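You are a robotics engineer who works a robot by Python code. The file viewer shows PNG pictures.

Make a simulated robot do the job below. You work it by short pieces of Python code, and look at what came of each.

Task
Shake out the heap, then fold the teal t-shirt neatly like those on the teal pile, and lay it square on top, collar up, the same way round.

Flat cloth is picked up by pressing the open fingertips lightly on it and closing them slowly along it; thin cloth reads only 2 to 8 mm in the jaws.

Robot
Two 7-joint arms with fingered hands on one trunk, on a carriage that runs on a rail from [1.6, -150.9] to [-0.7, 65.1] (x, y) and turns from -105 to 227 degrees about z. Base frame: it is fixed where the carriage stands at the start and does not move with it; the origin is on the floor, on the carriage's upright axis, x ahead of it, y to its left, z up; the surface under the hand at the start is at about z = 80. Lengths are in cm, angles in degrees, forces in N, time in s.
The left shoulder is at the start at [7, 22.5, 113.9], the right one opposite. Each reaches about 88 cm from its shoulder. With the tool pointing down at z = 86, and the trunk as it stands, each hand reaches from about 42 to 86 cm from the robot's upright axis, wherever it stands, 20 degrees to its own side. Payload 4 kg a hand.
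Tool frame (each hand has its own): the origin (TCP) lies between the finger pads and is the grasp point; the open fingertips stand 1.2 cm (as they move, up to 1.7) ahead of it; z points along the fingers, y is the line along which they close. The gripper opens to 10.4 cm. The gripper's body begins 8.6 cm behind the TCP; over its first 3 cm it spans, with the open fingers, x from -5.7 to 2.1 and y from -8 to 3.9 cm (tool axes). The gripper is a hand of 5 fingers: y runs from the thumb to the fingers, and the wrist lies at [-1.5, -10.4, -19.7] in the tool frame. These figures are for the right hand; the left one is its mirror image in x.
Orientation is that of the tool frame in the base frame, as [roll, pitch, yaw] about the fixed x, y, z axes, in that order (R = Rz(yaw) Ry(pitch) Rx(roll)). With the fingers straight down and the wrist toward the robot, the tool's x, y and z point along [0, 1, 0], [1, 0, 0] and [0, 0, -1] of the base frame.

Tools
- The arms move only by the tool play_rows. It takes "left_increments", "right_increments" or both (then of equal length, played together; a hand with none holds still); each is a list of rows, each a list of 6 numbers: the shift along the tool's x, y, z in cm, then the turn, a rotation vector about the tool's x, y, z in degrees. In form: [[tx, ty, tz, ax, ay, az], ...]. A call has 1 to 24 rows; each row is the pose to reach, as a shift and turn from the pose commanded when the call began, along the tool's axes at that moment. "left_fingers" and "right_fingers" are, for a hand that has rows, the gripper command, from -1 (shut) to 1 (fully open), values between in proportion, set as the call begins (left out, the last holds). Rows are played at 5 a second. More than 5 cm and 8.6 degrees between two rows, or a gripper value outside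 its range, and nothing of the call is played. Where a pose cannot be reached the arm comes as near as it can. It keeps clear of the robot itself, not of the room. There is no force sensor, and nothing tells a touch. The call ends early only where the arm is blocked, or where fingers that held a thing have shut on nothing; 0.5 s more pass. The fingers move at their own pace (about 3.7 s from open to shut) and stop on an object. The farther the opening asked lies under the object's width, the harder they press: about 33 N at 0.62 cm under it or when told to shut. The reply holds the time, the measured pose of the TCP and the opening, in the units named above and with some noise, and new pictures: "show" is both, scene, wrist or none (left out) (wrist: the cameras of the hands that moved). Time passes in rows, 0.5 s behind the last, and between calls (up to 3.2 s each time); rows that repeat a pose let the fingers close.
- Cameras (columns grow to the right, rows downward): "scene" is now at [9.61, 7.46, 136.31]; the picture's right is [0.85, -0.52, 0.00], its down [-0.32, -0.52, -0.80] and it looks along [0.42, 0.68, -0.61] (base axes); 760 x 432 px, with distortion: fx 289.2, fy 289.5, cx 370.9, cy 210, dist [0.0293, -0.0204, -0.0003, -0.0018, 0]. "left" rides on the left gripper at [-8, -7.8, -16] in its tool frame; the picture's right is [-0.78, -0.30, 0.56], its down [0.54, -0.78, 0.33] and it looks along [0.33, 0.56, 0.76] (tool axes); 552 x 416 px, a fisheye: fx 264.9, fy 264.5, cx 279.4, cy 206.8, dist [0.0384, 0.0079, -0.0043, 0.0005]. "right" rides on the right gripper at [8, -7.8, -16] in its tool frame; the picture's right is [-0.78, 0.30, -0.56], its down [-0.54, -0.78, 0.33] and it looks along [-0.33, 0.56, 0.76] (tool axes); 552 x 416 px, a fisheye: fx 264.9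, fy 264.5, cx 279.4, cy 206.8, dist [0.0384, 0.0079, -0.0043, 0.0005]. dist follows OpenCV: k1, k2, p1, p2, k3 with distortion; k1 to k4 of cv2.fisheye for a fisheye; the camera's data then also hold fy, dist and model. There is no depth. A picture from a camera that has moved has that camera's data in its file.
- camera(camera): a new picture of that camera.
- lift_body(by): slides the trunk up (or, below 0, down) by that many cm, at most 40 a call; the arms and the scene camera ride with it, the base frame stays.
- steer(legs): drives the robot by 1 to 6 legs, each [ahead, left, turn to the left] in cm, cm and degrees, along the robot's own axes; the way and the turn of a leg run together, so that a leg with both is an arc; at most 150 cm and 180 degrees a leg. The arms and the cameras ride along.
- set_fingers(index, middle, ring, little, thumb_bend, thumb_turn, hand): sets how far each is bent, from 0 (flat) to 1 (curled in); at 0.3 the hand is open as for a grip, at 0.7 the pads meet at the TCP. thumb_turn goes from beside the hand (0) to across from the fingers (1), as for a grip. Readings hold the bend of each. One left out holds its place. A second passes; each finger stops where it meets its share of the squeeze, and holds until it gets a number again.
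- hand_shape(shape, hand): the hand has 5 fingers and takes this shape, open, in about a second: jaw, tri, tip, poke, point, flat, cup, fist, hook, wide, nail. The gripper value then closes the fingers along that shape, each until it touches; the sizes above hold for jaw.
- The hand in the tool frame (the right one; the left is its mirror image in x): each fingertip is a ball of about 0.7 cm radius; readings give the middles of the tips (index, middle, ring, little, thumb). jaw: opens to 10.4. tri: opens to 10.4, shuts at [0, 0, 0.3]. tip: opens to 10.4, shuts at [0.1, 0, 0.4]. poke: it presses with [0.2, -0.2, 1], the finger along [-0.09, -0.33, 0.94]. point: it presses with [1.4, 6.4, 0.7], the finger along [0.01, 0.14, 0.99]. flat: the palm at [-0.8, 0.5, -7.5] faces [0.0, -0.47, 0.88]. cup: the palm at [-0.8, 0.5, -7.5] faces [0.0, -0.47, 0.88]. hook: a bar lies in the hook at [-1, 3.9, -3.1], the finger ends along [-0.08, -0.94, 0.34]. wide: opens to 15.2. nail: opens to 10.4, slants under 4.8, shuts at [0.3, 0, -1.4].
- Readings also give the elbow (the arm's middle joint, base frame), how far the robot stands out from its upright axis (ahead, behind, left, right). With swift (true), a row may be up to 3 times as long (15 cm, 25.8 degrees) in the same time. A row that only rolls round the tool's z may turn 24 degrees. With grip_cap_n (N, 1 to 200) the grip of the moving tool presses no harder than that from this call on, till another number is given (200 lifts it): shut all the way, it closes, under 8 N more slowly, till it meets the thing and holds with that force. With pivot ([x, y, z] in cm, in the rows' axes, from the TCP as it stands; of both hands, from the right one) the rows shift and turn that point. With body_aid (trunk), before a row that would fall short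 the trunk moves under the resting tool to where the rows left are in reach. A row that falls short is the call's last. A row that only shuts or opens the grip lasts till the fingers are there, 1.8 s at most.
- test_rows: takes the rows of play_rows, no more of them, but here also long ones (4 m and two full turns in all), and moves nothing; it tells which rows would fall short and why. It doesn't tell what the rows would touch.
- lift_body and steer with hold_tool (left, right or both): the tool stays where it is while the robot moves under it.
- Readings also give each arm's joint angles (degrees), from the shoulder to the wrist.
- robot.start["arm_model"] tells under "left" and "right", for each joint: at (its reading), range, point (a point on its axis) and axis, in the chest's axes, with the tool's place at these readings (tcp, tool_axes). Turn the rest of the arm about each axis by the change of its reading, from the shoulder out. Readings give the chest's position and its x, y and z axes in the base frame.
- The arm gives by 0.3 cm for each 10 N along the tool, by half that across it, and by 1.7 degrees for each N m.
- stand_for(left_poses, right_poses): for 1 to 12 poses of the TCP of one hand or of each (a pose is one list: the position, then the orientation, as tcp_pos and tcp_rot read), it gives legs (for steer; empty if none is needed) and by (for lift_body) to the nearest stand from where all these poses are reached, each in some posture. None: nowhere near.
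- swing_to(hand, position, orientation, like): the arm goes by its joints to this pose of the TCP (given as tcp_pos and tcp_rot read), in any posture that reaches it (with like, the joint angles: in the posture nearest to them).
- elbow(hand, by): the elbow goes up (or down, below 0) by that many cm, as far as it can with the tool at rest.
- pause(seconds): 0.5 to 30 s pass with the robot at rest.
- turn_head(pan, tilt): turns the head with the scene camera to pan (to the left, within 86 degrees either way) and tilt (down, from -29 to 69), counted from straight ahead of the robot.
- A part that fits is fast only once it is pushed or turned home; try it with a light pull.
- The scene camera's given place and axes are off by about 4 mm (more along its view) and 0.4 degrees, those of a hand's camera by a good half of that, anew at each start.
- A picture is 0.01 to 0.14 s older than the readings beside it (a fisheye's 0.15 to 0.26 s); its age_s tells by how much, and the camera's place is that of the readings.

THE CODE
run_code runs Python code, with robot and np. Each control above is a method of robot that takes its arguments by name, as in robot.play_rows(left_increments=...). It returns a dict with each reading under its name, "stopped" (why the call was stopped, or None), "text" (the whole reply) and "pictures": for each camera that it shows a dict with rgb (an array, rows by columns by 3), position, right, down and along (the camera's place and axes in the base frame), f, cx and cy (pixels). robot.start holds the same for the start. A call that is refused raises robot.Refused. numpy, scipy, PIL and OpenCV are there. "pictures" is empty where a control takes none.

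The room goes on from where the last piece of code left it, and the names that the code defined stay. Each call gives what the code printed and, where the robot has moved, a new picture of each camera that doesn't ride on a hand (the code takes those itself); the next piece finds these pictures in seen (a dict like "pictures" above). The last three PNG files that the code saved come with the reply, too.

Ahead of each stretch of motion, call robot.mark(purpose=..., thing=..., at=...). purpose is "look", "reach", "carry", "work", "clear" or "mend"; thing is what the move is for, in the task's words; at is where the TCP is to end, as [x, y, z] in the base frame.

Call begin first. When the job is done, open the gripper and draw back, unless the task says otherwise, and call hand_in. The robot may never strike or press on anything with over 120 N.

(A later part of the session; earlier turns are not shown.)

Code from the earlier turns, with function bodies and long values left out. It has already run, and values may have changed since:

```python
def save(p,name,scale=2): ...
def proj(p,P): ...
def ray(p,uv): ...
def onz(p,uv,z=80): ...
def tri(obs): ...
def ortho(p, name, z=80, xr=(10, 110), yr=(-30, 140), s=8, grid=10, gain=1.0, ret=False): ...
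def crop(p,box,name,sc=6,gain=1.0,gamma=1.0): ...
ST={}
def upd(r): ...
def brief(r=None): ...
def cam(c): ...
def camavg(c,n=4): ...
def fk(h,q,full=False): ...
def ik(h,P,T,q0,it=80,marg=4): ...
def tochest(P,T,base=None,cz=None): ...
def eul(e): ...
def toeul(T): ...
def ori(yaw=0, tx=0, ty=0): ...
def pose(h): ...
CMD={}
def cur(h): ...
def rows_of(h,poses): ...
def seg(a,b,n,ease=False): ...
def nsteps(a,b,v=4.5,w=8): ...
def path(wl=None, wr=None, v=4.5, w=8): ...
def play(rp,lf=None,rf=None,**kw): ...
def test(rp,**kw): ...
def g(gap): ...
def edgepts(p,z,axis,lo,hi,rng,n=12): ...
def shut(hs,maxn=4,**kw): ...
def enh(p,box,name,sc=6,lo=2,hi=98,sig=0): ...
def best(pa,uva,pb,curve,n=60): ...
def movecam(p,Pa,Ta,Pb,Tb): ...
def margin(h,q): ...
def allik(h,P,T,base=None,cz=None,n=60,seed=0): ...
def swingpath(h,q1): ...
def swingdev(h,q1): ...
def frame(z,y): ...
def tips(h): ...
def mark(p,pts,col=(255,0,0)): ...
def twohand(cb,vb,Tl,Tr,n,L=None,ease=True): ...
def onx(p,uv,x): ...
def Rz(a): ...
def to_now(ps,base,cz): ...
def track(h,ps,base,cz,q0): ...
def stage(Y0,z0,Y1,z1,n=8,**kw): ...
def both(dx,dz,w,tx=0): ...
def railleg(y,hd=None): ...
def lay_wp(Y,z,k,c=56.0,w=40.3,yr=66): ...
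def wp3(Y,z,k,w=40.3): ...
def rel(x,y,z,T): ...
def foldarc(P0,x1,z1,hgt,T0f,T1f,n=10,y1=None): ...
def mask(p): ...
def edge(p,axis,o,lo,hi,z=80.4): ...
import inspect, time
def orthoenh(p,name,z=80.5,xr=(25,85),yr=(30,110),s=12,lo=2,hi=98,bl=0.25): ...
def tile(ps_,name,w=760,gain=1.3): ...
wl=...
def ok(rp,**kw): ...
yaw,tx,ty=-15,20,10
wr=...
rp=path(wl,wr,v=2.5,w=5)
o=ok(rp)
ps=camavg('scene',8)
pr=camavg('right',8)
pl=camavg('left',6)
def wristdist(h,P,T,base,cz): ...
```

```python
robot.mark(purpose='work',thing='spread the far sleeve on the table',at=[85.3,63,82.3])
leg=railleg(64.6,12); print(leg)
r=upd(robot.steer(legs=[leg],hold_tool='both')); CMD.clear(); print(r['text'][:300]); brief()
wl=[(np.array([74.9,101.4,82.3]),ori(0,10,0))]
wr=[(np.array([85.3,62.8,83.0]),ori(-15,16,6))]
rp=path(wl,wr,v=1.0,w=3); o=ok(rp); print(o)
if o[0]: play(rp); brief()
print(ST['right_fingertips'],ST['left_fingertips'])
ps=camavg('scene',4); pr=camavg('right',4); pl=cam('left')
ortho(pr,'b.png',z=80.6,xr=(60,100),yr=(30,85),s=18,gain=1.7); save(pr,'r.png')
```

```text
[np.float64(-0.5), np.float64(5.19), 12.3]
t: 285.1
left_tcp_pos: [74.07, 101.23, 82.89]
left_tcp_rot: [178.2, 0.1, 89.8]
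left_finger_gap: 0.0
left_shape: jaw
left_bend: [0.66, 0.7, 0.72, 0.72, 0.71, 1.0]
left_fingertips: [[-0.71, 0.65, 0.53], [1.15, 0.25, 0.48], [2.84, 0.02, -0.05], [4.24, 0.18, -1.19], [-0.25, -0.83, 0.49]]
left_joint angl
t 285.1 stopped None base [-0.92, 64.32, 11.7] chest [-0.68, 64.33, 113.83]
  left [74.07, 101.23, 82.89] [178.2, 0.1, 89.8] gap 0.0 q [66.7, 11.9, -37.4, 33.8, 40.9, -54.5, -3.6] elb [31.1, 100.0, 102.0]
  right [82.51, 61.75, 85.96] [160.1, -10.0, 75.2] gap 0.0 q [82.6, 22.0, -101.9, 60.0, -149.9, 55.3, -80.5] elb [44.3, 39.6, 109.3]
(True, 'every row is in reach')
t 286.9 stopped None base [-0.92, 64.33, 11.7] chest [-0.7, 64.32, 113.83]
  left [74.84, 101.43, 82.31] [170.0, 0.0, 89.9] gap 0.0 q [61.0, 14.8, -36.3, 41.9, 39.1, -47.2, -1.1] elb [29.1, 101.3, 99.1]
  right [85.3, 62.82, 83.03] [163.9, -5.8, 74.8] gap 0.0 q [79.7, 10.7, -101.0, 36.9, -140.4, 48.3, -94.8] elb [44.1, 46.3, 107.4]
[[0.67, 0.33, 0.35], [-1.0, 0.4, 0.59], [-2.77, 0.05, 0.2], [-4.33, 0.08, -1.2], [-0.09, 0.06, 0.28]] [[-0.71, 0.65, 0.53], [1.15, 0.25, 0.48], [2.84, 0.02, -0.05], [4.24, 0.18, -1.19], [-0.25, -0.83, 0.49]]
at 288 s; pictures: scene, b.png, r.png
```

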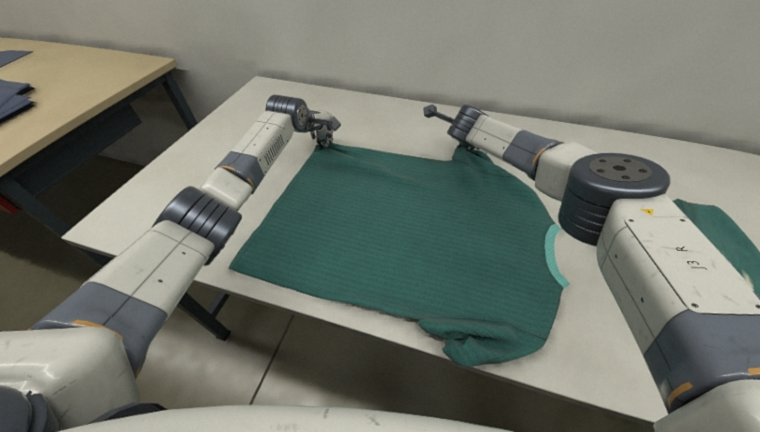

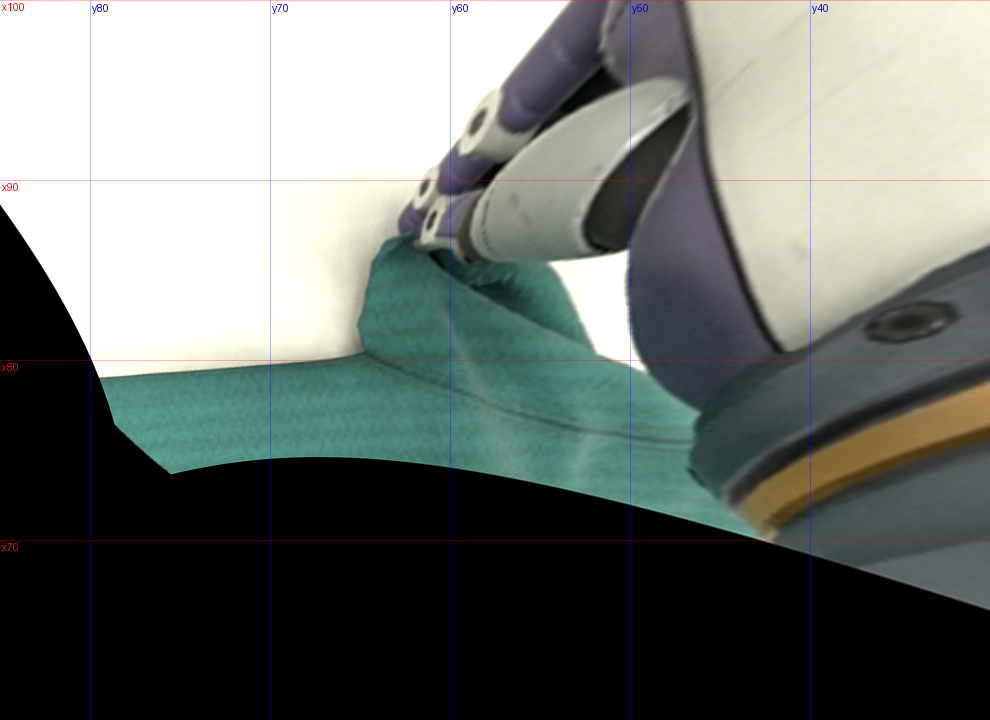

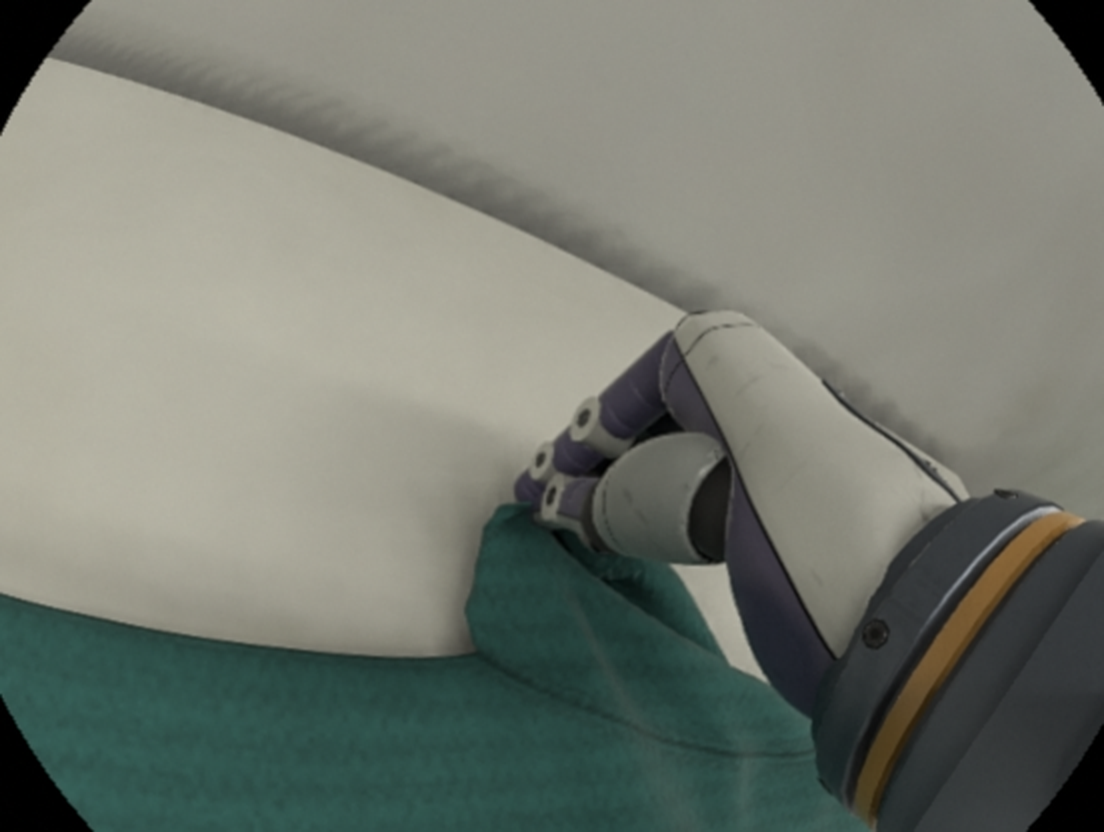

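```python
robot.mark(purpose='reach',thing='upper cuff corner of the far sleeve',at=[84,55,87])
P,T=cur('right')
rp={'right':[(P+[0,0,-0.1],T),(P+[0,0,-0.1],T),(P+[0.1,0,0.3],T),(P+[0.2,0,1.2],T)]}
play(rp,rf=g(3.8))
rp=path(None,[(np.array([85.3,61.5,87.0]),ori(-15,12,4)),(np.array([83.5,55.5,88.0]),ori(-15,4,0))],v=2.2,w=4); o=ok(rp); print(o)
if o[0]: play(rp); brief()
ps=camavg('scene',8); pr=camavg('right',8); R28=pr; S28=ps
ortho(pr,'b.png',z=81,xr=(70,95),yr=(40,72),s=32,gain=2.0,grid=2); save(pr,'r.png'); crop(ps,(430,120,570,240),'s.png',8,gain=1.6)
```

```text
(True, 'every row is in reach')
t 290.7 stopped None base [-0.92, 64.33, 11.7] chest [-0.7, 64.29, 113.83]
  left [74.87, 101.37, 82.33] [169.9, -0.1, 89.9] gap 0.0 q [61.0, 14.8, -36.4, 41.9, 39.0, -47.1, -1.1] elb [29.1, 101.3, 99.1]
  right [83.44, 55.51, 88.03] [175.9, 0.0, 74.8] gap 3.99 q [86.0, 20.6, -96.5, 44.0, -123.3, 58.6, -116.7] elb [44.6, 40.5, 111.4]
at 291 s; pictures: scene, b.png, r.png, s.png
```

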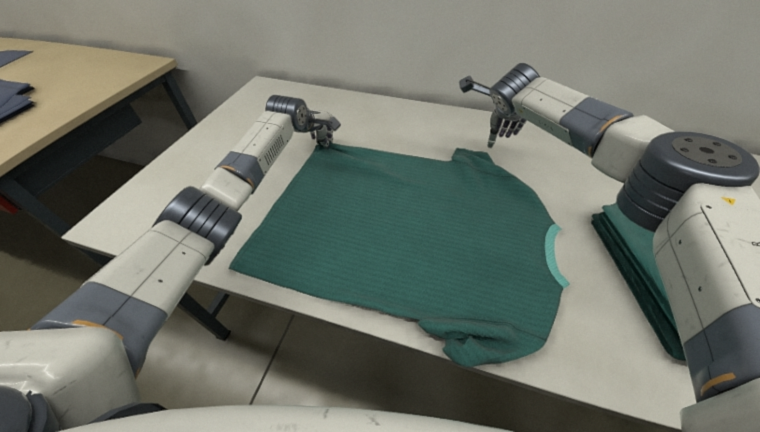

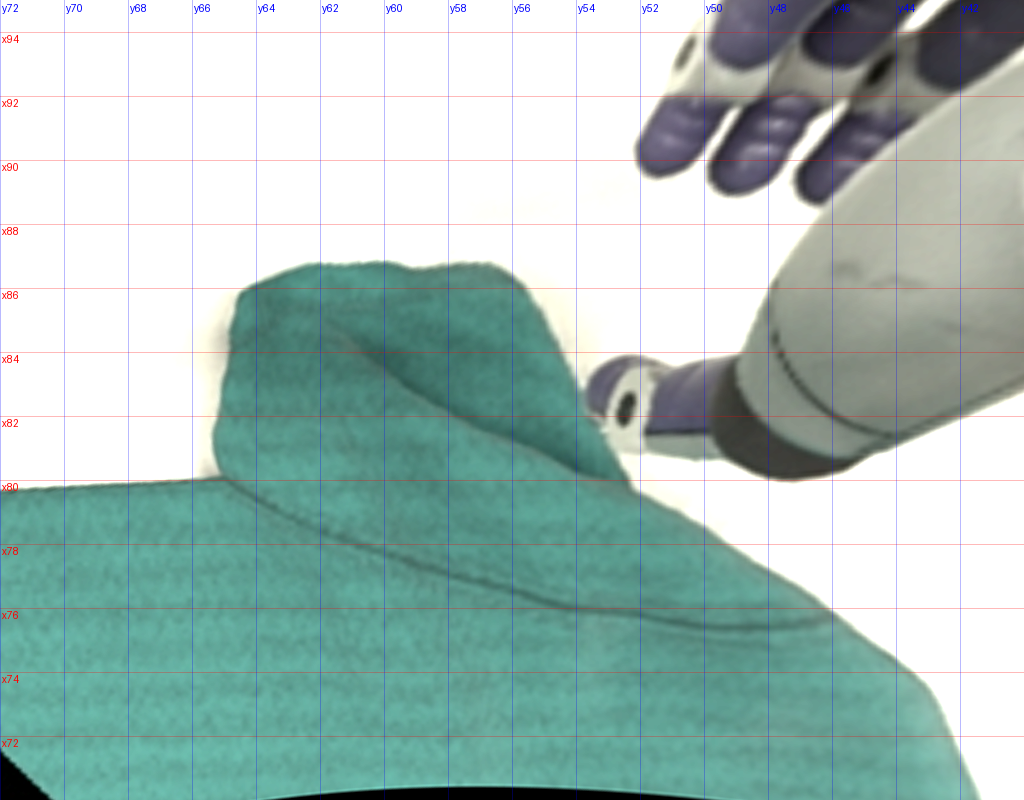

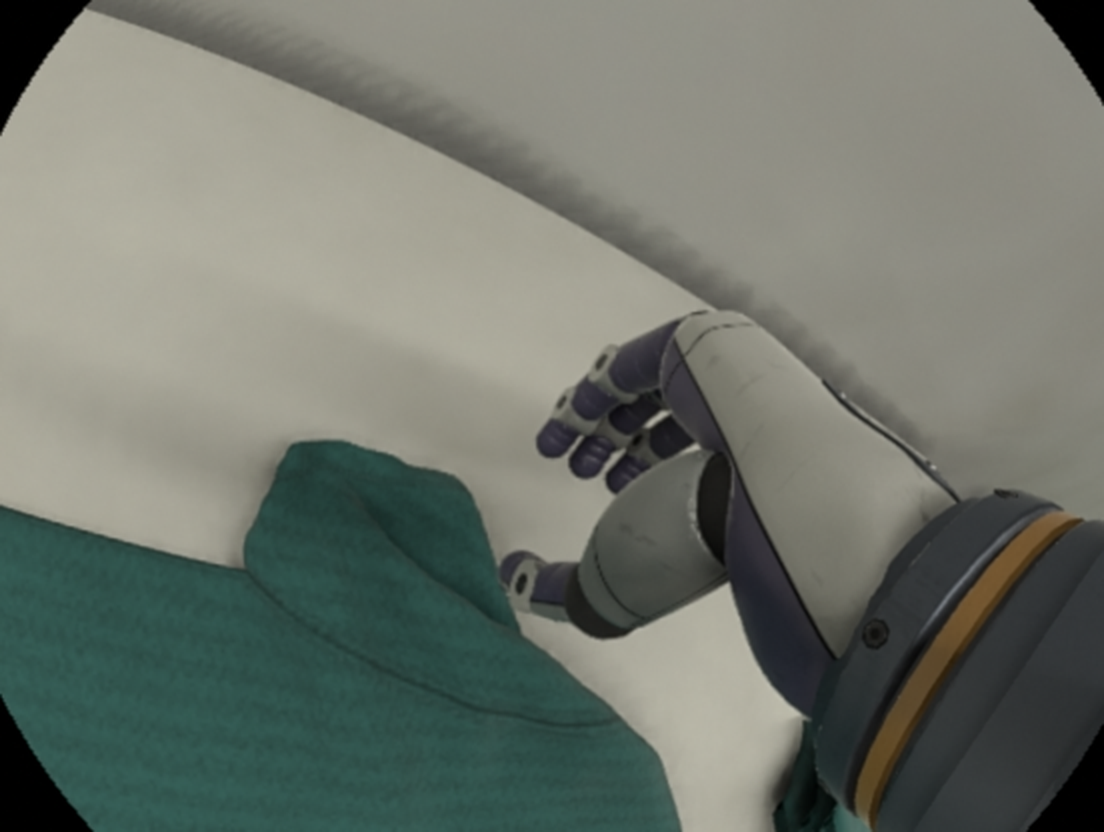

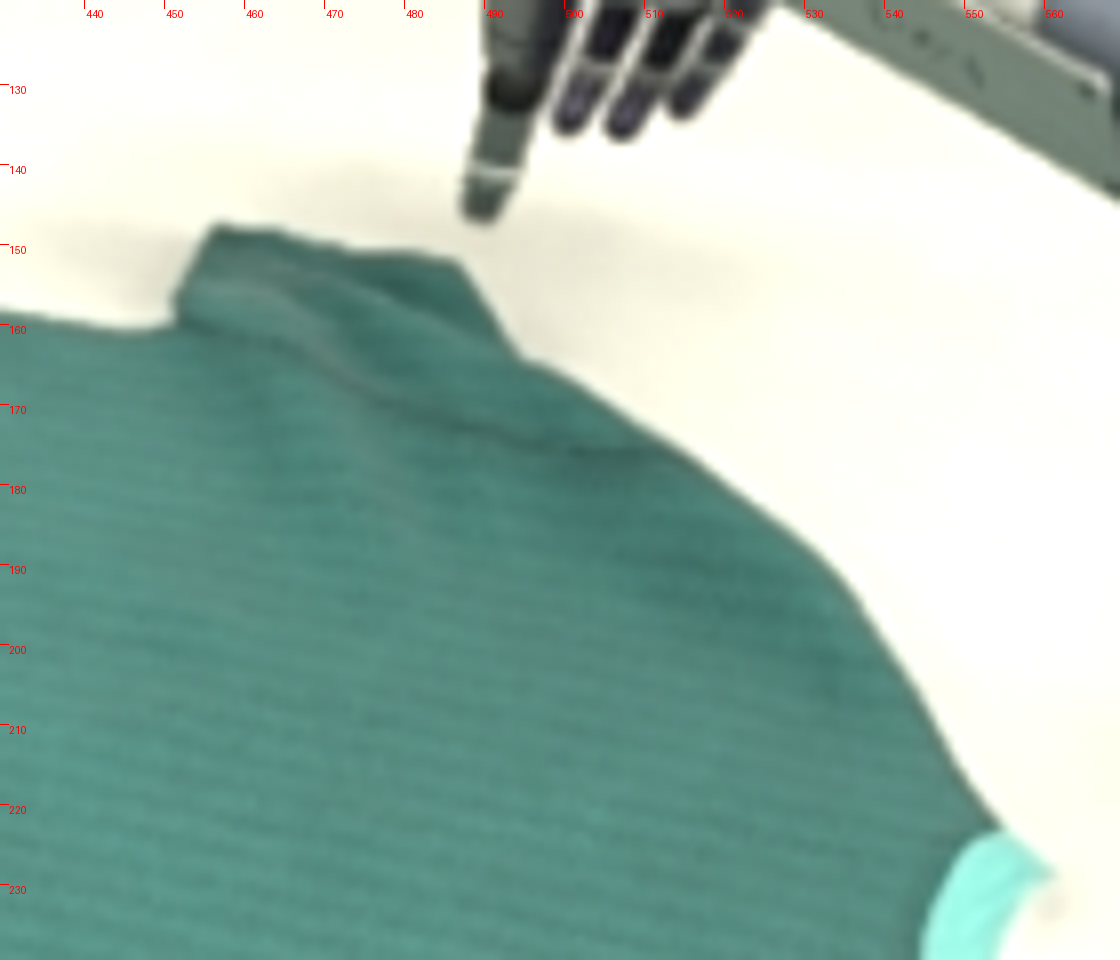

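```python
robot.mark(purpose='reach',thing='upper cuff corner of the far sleeve',at=[85.1,57.2,81.1])
T1=ori(-4,5,0); G0=np.array([85.1,57.2,81.05])
rp=path(None,[(np.array([84.9,57.0,83.6]),T1),(G0,T1)],v=[2.0,1.0],w=5); o=ok(rp); print(o)
if o[0]:
    play(rp,rf=g(3.1)); brief(); print(tips('right').round(2))
    pr=camavg('right',4); crop(pr,(170,170,380,380),'b.png',5,gain=2.0)
    rp={'right':[(G0+[-0.24*min(i,7),0,0],ori(-4,5-min(i,5)*0.8,0)) for i in range(1,9)]}
    play(rp,rf=-1); brief(); print(ST['right_fingertips'],ST['right_bend'])
    pr=camavg('right',4); crop(pr,(170,170,380,380),'a.png',5,gain=2.0)
```

```text
(True, 'every row is in reach')
t 292.4 stopped None base [-0.92, 64.33, 11.7] chest [-0.84, 64.32, 113.84]
  left [74.78, 101.4, 82.43] [169.8, -0.1, 89.9] gap 0.0 q [61.0, 14.8, -36.4, 41.9, 39.0, -47.1, -1.0] elb [29.1, 101.3, 99.2]
  right [85.03, 57.21, 81.47] [174.8, -0.2, 86.0] gap 3.04 q [78.9, 14.5, -94.7, 29.3, -118.9, 43.2, -132.9] elb [44.2, 44.1, 107.2]
[[87.36 57.63 81.28]
 [87.2  55.88 81.21]
 [87.11 54.39 81.65]
 [87.13 52.84 82.87]
 [82.74 57.27 81.  ]]
t 294.4 stopped None base [-0.92, 64.33, 11.7] chest [-0.75, 64.31, 113.83]
  left [74.84, 101.38, 82.37] [169.9, -0.1, 89.9] gap 0.0 q [61.0, 14.8, -36.4, 42.0, 39.0, -47.1, -1.1] elb [29.1, 101.3, 99.1]
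  right [83.46, 57.22, 81.31] [178.7, -0.1, 86.0] gap 0.0 q [79.4, 16.4, -94.1, 33.3, -116.9, 47.5, -133.6] elb [44.29, 43.0, 107.6]
[[0.5, 0.32, 0.37], [-0.72, 0.37, 0.43], [-2.82, -0.1, 0.06], [-4.26, 0.12, -1.26], [0.03, -0.8, 0.32]] [0.7, 0.71, 0.72, 0.72, 0.71, 1.0]
at 294 s; pictures: scene, b.png, a.png
```

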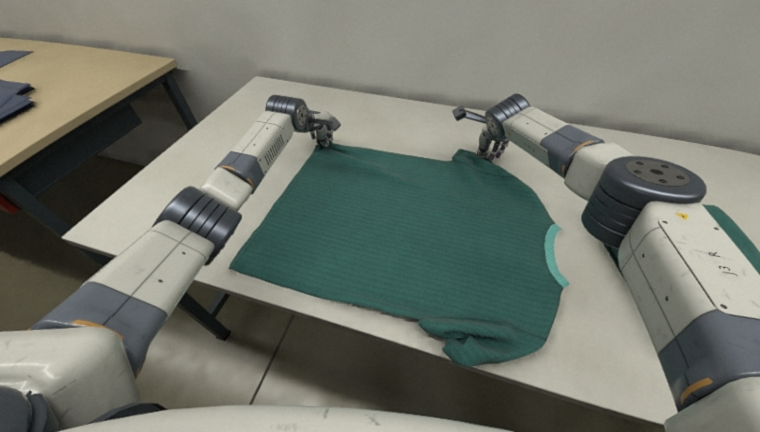

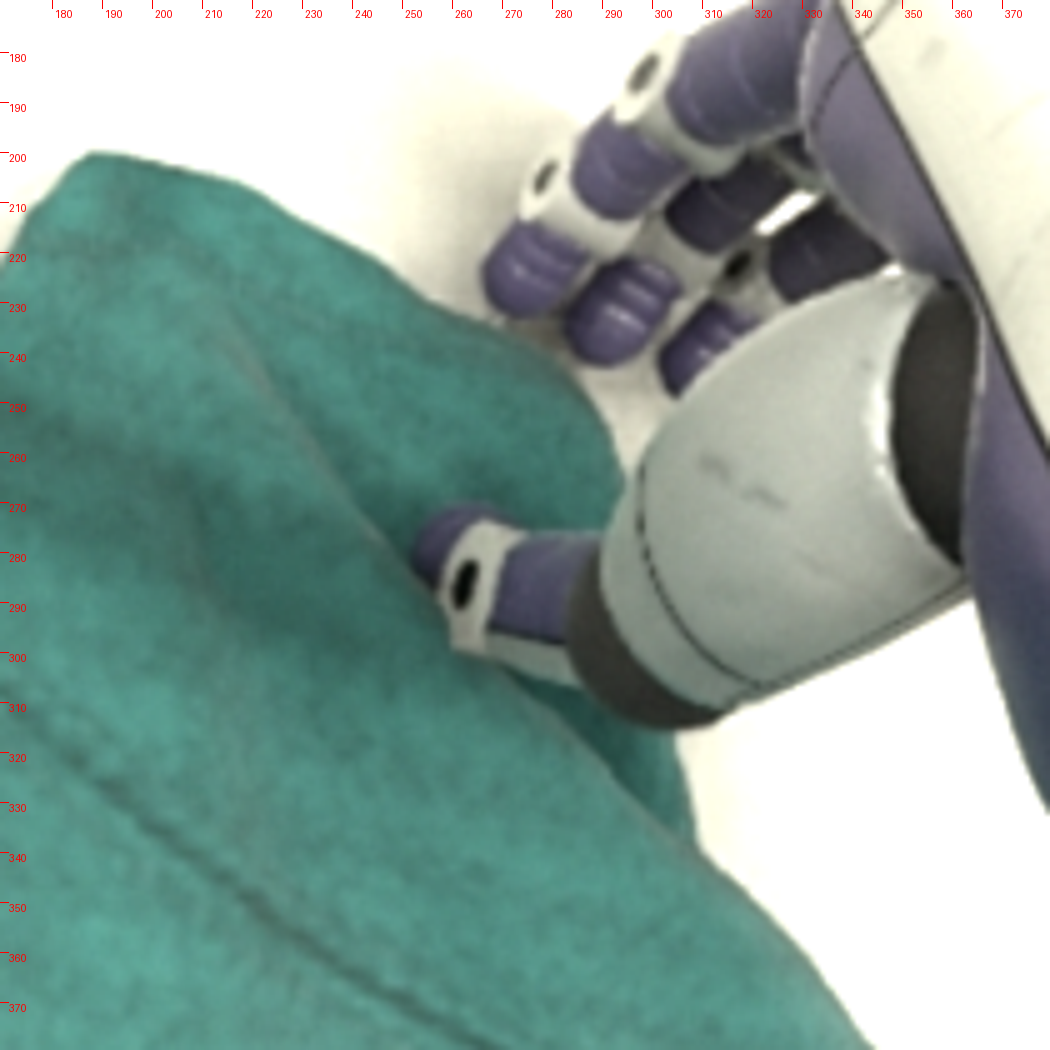

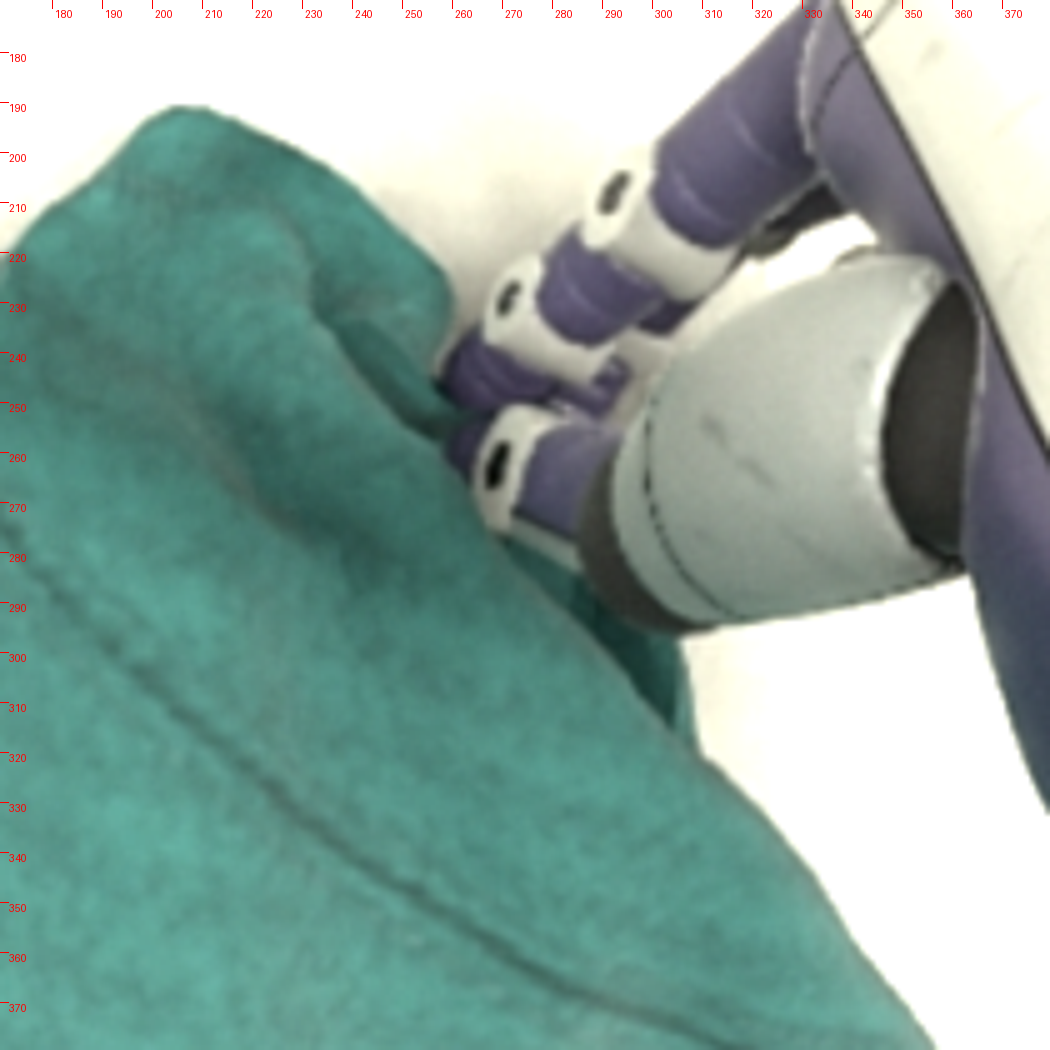

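```python
robot.mark(purpose='work',thing='fold far side and sleeve of the teal t-shirt',at=[50,52.5,83.5])
wr=[(np.array([85.5,54.8,83.5]),ori(-10,6,0)),(np.array([86.0,52.0,87.0]),ori(-16,8,0))]
rp=path(None,wr,v=1.6,w=4); o=ok(rp); print(o)
if o[0]: play(rp); brief()
print(ST['right_fingertips'])
ps=camavg('scene',4); pr=camavg('right',4)
save(pr,'r.png'); crop(ps,(400,90,600,260),'s.png',6,gain=1.6); ortho(ps,'a.png',z=80.5,xr=(25,95),yr=(30,110),s=12,gain=1.5)
```

```text
(True, 'every row is in reach')
t 296.1 stopped None base [-0.92, 64.33, 11.7] chest [-0.71, 64.31, 113.83]
  left [74.88, 101.37, 82.35] [169.9, -0.1, 89.9] gap 0.0 q [61.0, 14.8, -36.4, 42.0, 39.0, -47.1, -1.0] elb [29.1, 101.3, 99.1]
  right [86.0, 52.0, 87.08] [171.9, 0.1, 74.3] gap 0.0 q [84.6, 20.8, -97.6, 38.3, -125.2, 52.3, -117.9] elb [44.5, 40.4, 110.5]
[[0.5, 0.32, 0.37], [-0.72, 0.37, 0.43], [-2.82, -0.1, 0.06], [-4.26, 0.12, -1.26], [-0.07, -0.81, 0.3]]
at 297 s; pictures: scene, r.png, s.png, a.png
```

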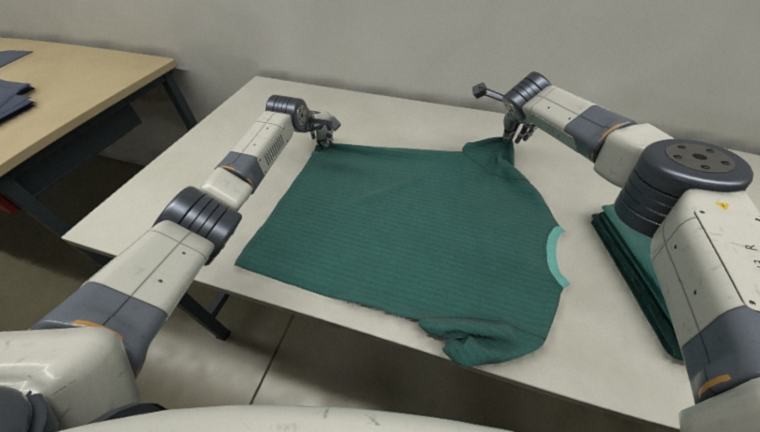

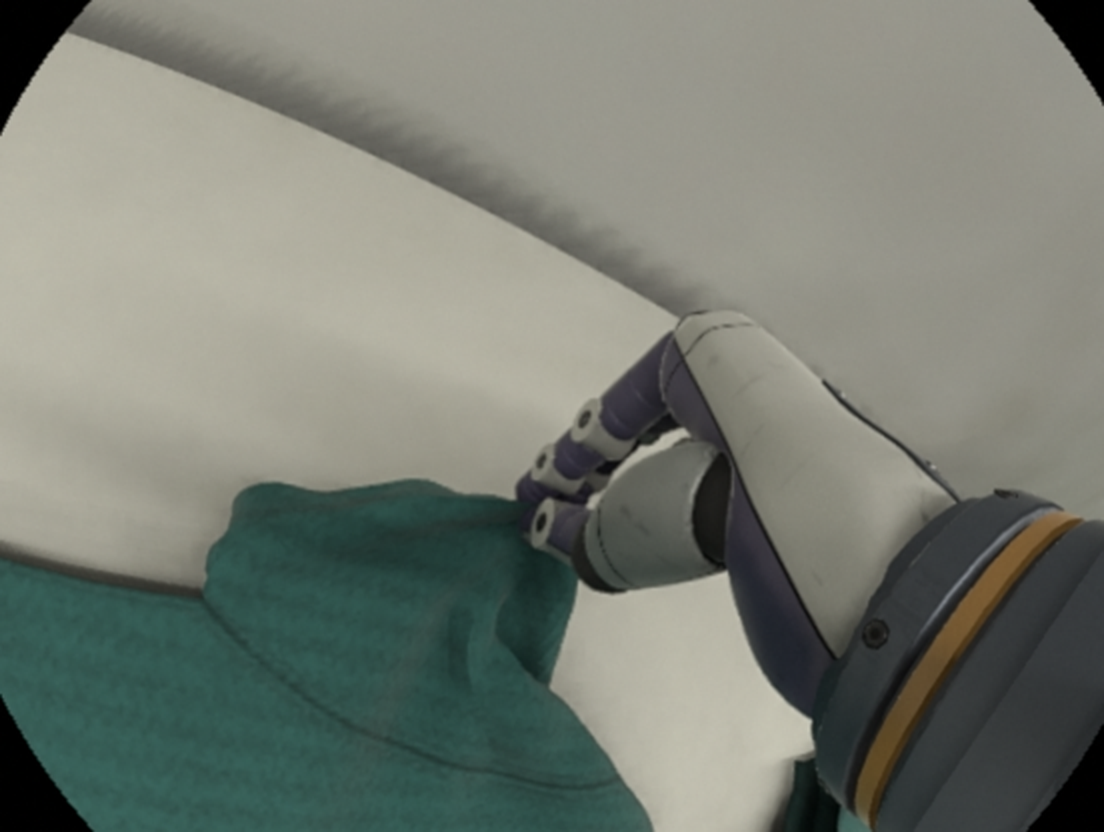

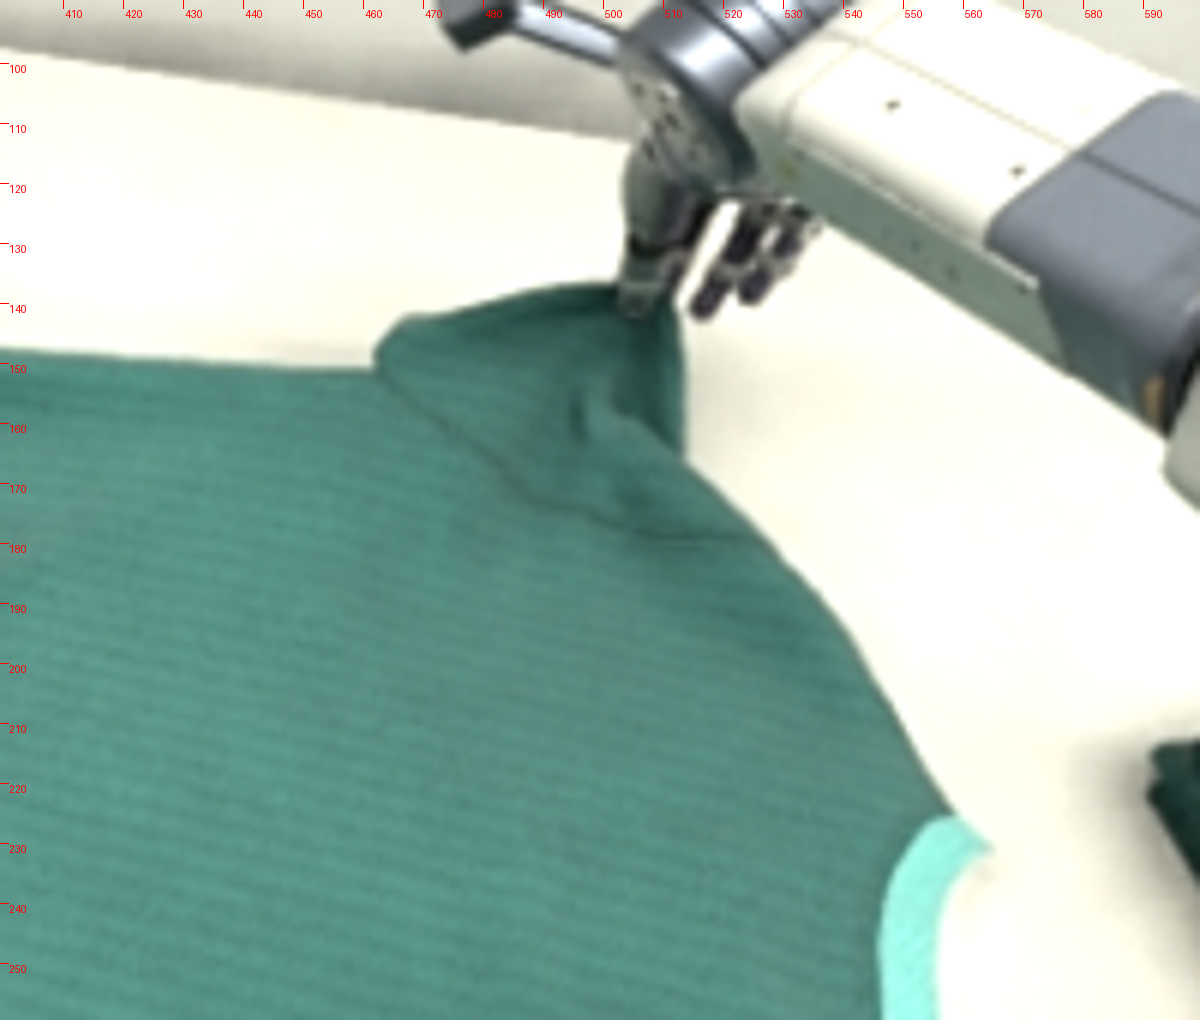

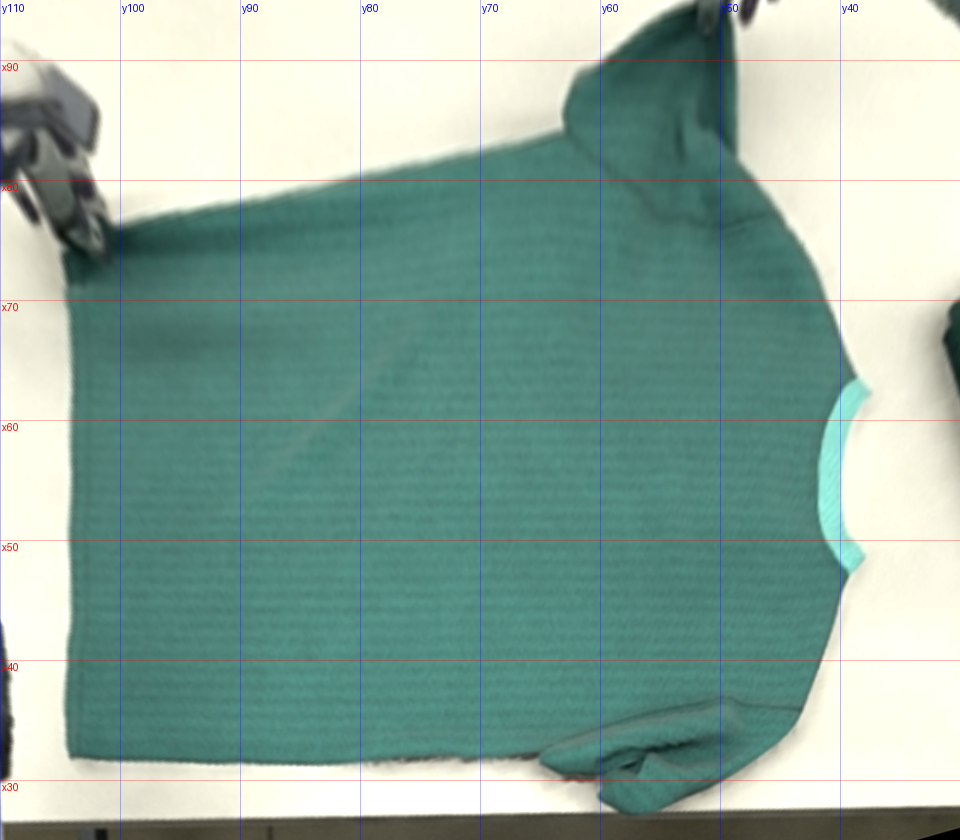

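```python
A=lambda *a: np.array(a,float)
wl=[(A(73.8,101.3,83.8),ori(0,13,0)),(A(72.0,101.3,85.0),ori(0,17,0)),(A(69.8,101.3,85.6),ori(0,22,0)),(A(67.6,101.3,85.3),ori(0,27,0)),(A(66.2,101.3,84.5),ori(0,31,0)),(A(65.4,101.3,83.4),ori(0,35,0))]
wr=[(A(81.8,54.5,93.2),ori(-15,8,0)),(A(75.0,55.2,97.4),ori(-15,9,0)),(A(67.0,55.2,98.0),ori(-17,10,0)),(A(60.0,55.0,95.0),ori(-20,13,0)),(A(55.2,54.7,90.0),ori(-23,17,0)),(A(53.2,54.5,85.0),ori(-25,20,0))]
rp=path(wl,wr,v=3.0,w=5); o=ok(rp); print(o,len(rp['right']))
if o[0]: play(rp); brief()
print(ST['right_fingertips'],ST['left_fingertips'])
ps=camavg('scene',6); pr=camavg('right',4); pl=camavg('left',4)
save(pr,'r.png'); save(pl,'l.png'); ortho(ps,'a.png',z=80.8,xr=(25,85),yr=(30,110),s=14,gain=1.5)
```

```text
(True, 'every row is in reach') 17
t 300.6 stopped None base [-0.92, 64.33, 11.7] chest [-0.7, 64.29, 114.11]
  left [65.33, 101.25, 83.44] [145.1, 0.2, 90.2] gap 0.0 q [29.0, 29.3, -26.1, 86.7, 20.1, -31.2, 18.2] elb [14.0, 106.7, 88.7]
  right [53.16, 54.54, 85.0] [159.9, 0.2, 65.0] gap 0.0 q [91.9, 35.0, -120.9, 124.2, -148.5, 104.6, -46.5] elb [42.7, 32.0, 114.1]
[[0.5, 0.32, 0.37], [-0.72, 0.37, 0.43], [-2.82, -0.1, 0.06], [-4.26, 0.12, -1.26], [-0.1, -0.82, 0.28]] [[-0.59, 0.73, 0.46], [1.15, 0.25, 0.48], [2.84, 0.02, -0.05], [4.24, 0.18, -1.19], [-0.25, -0.83, 0.49]]
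at 301 s; pictures: scene, r.png, l.png, a.png
```

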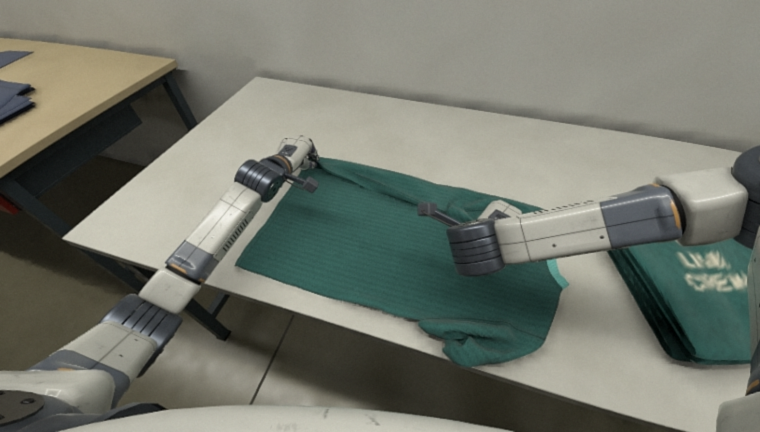

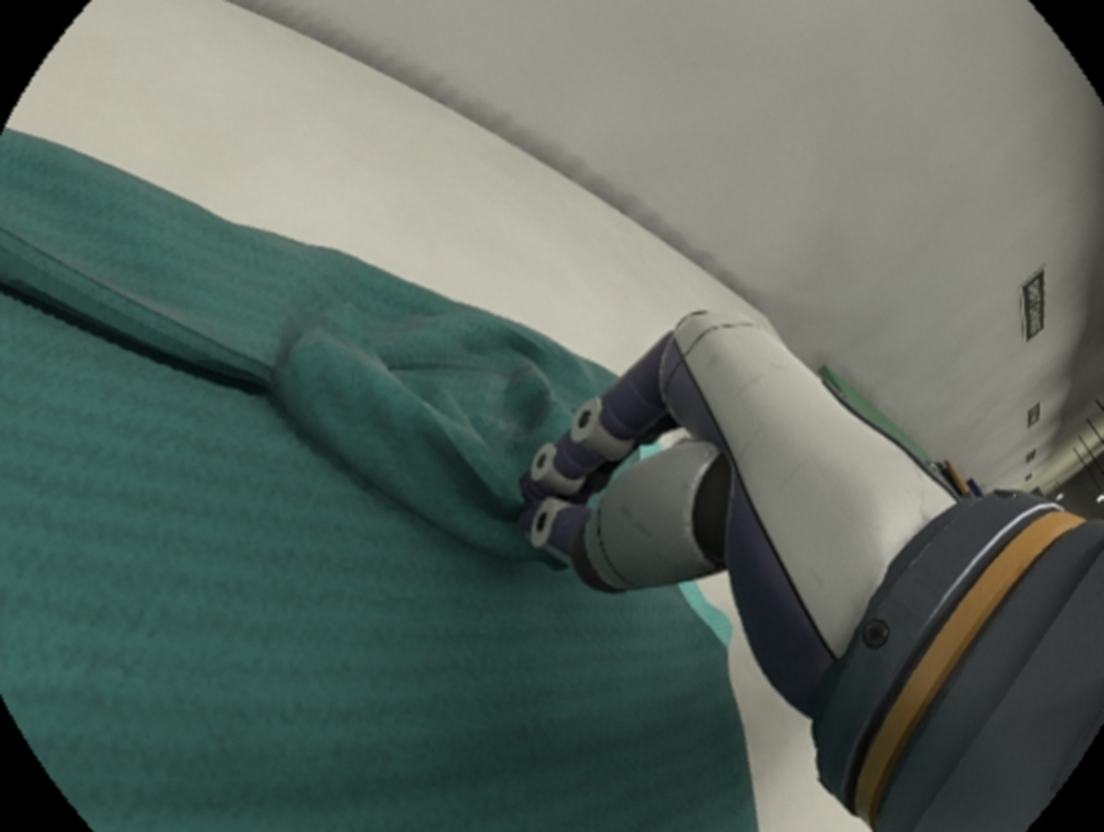

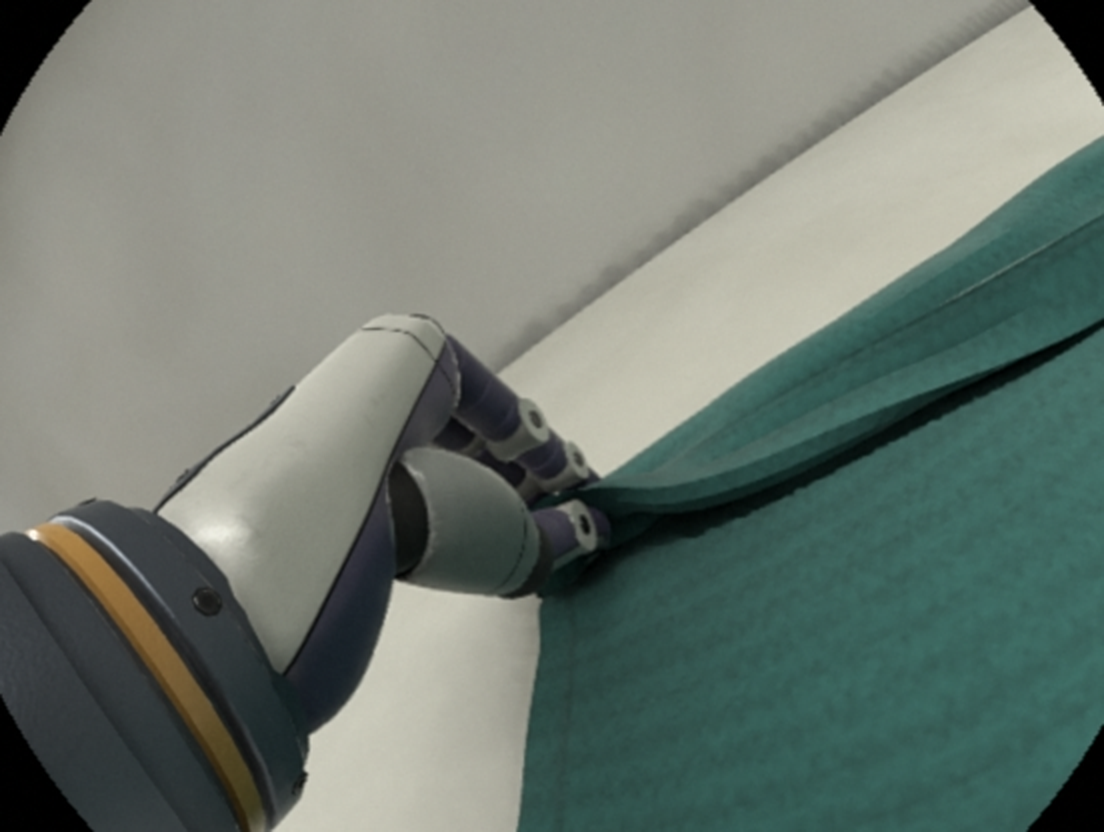

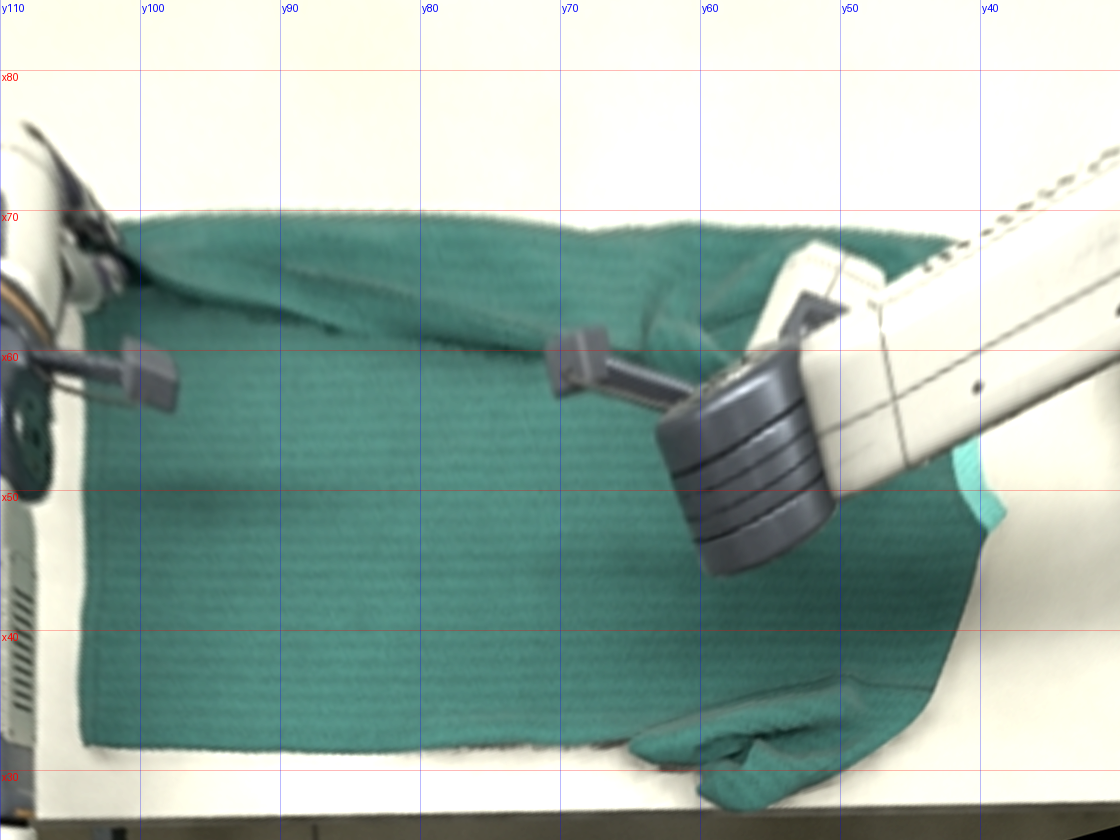

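```python
pr=camavg('right',8); pl=camavg('left',6)
ortho(pr,'b.png',z=81.3,xr=(42,78),yr=(32,90),s=22,gain=2.0,grid=5)
ortho(pl,'c.png',z=81.3,xr=(50,78),yr=(70,110),s=24,gain=1.8,grid=5)
crop(pr,(110,110,350,310),'a.png',5,gain=2.2)
```

```text
at 301 s; pictures: b.png, c.png, a.png
```

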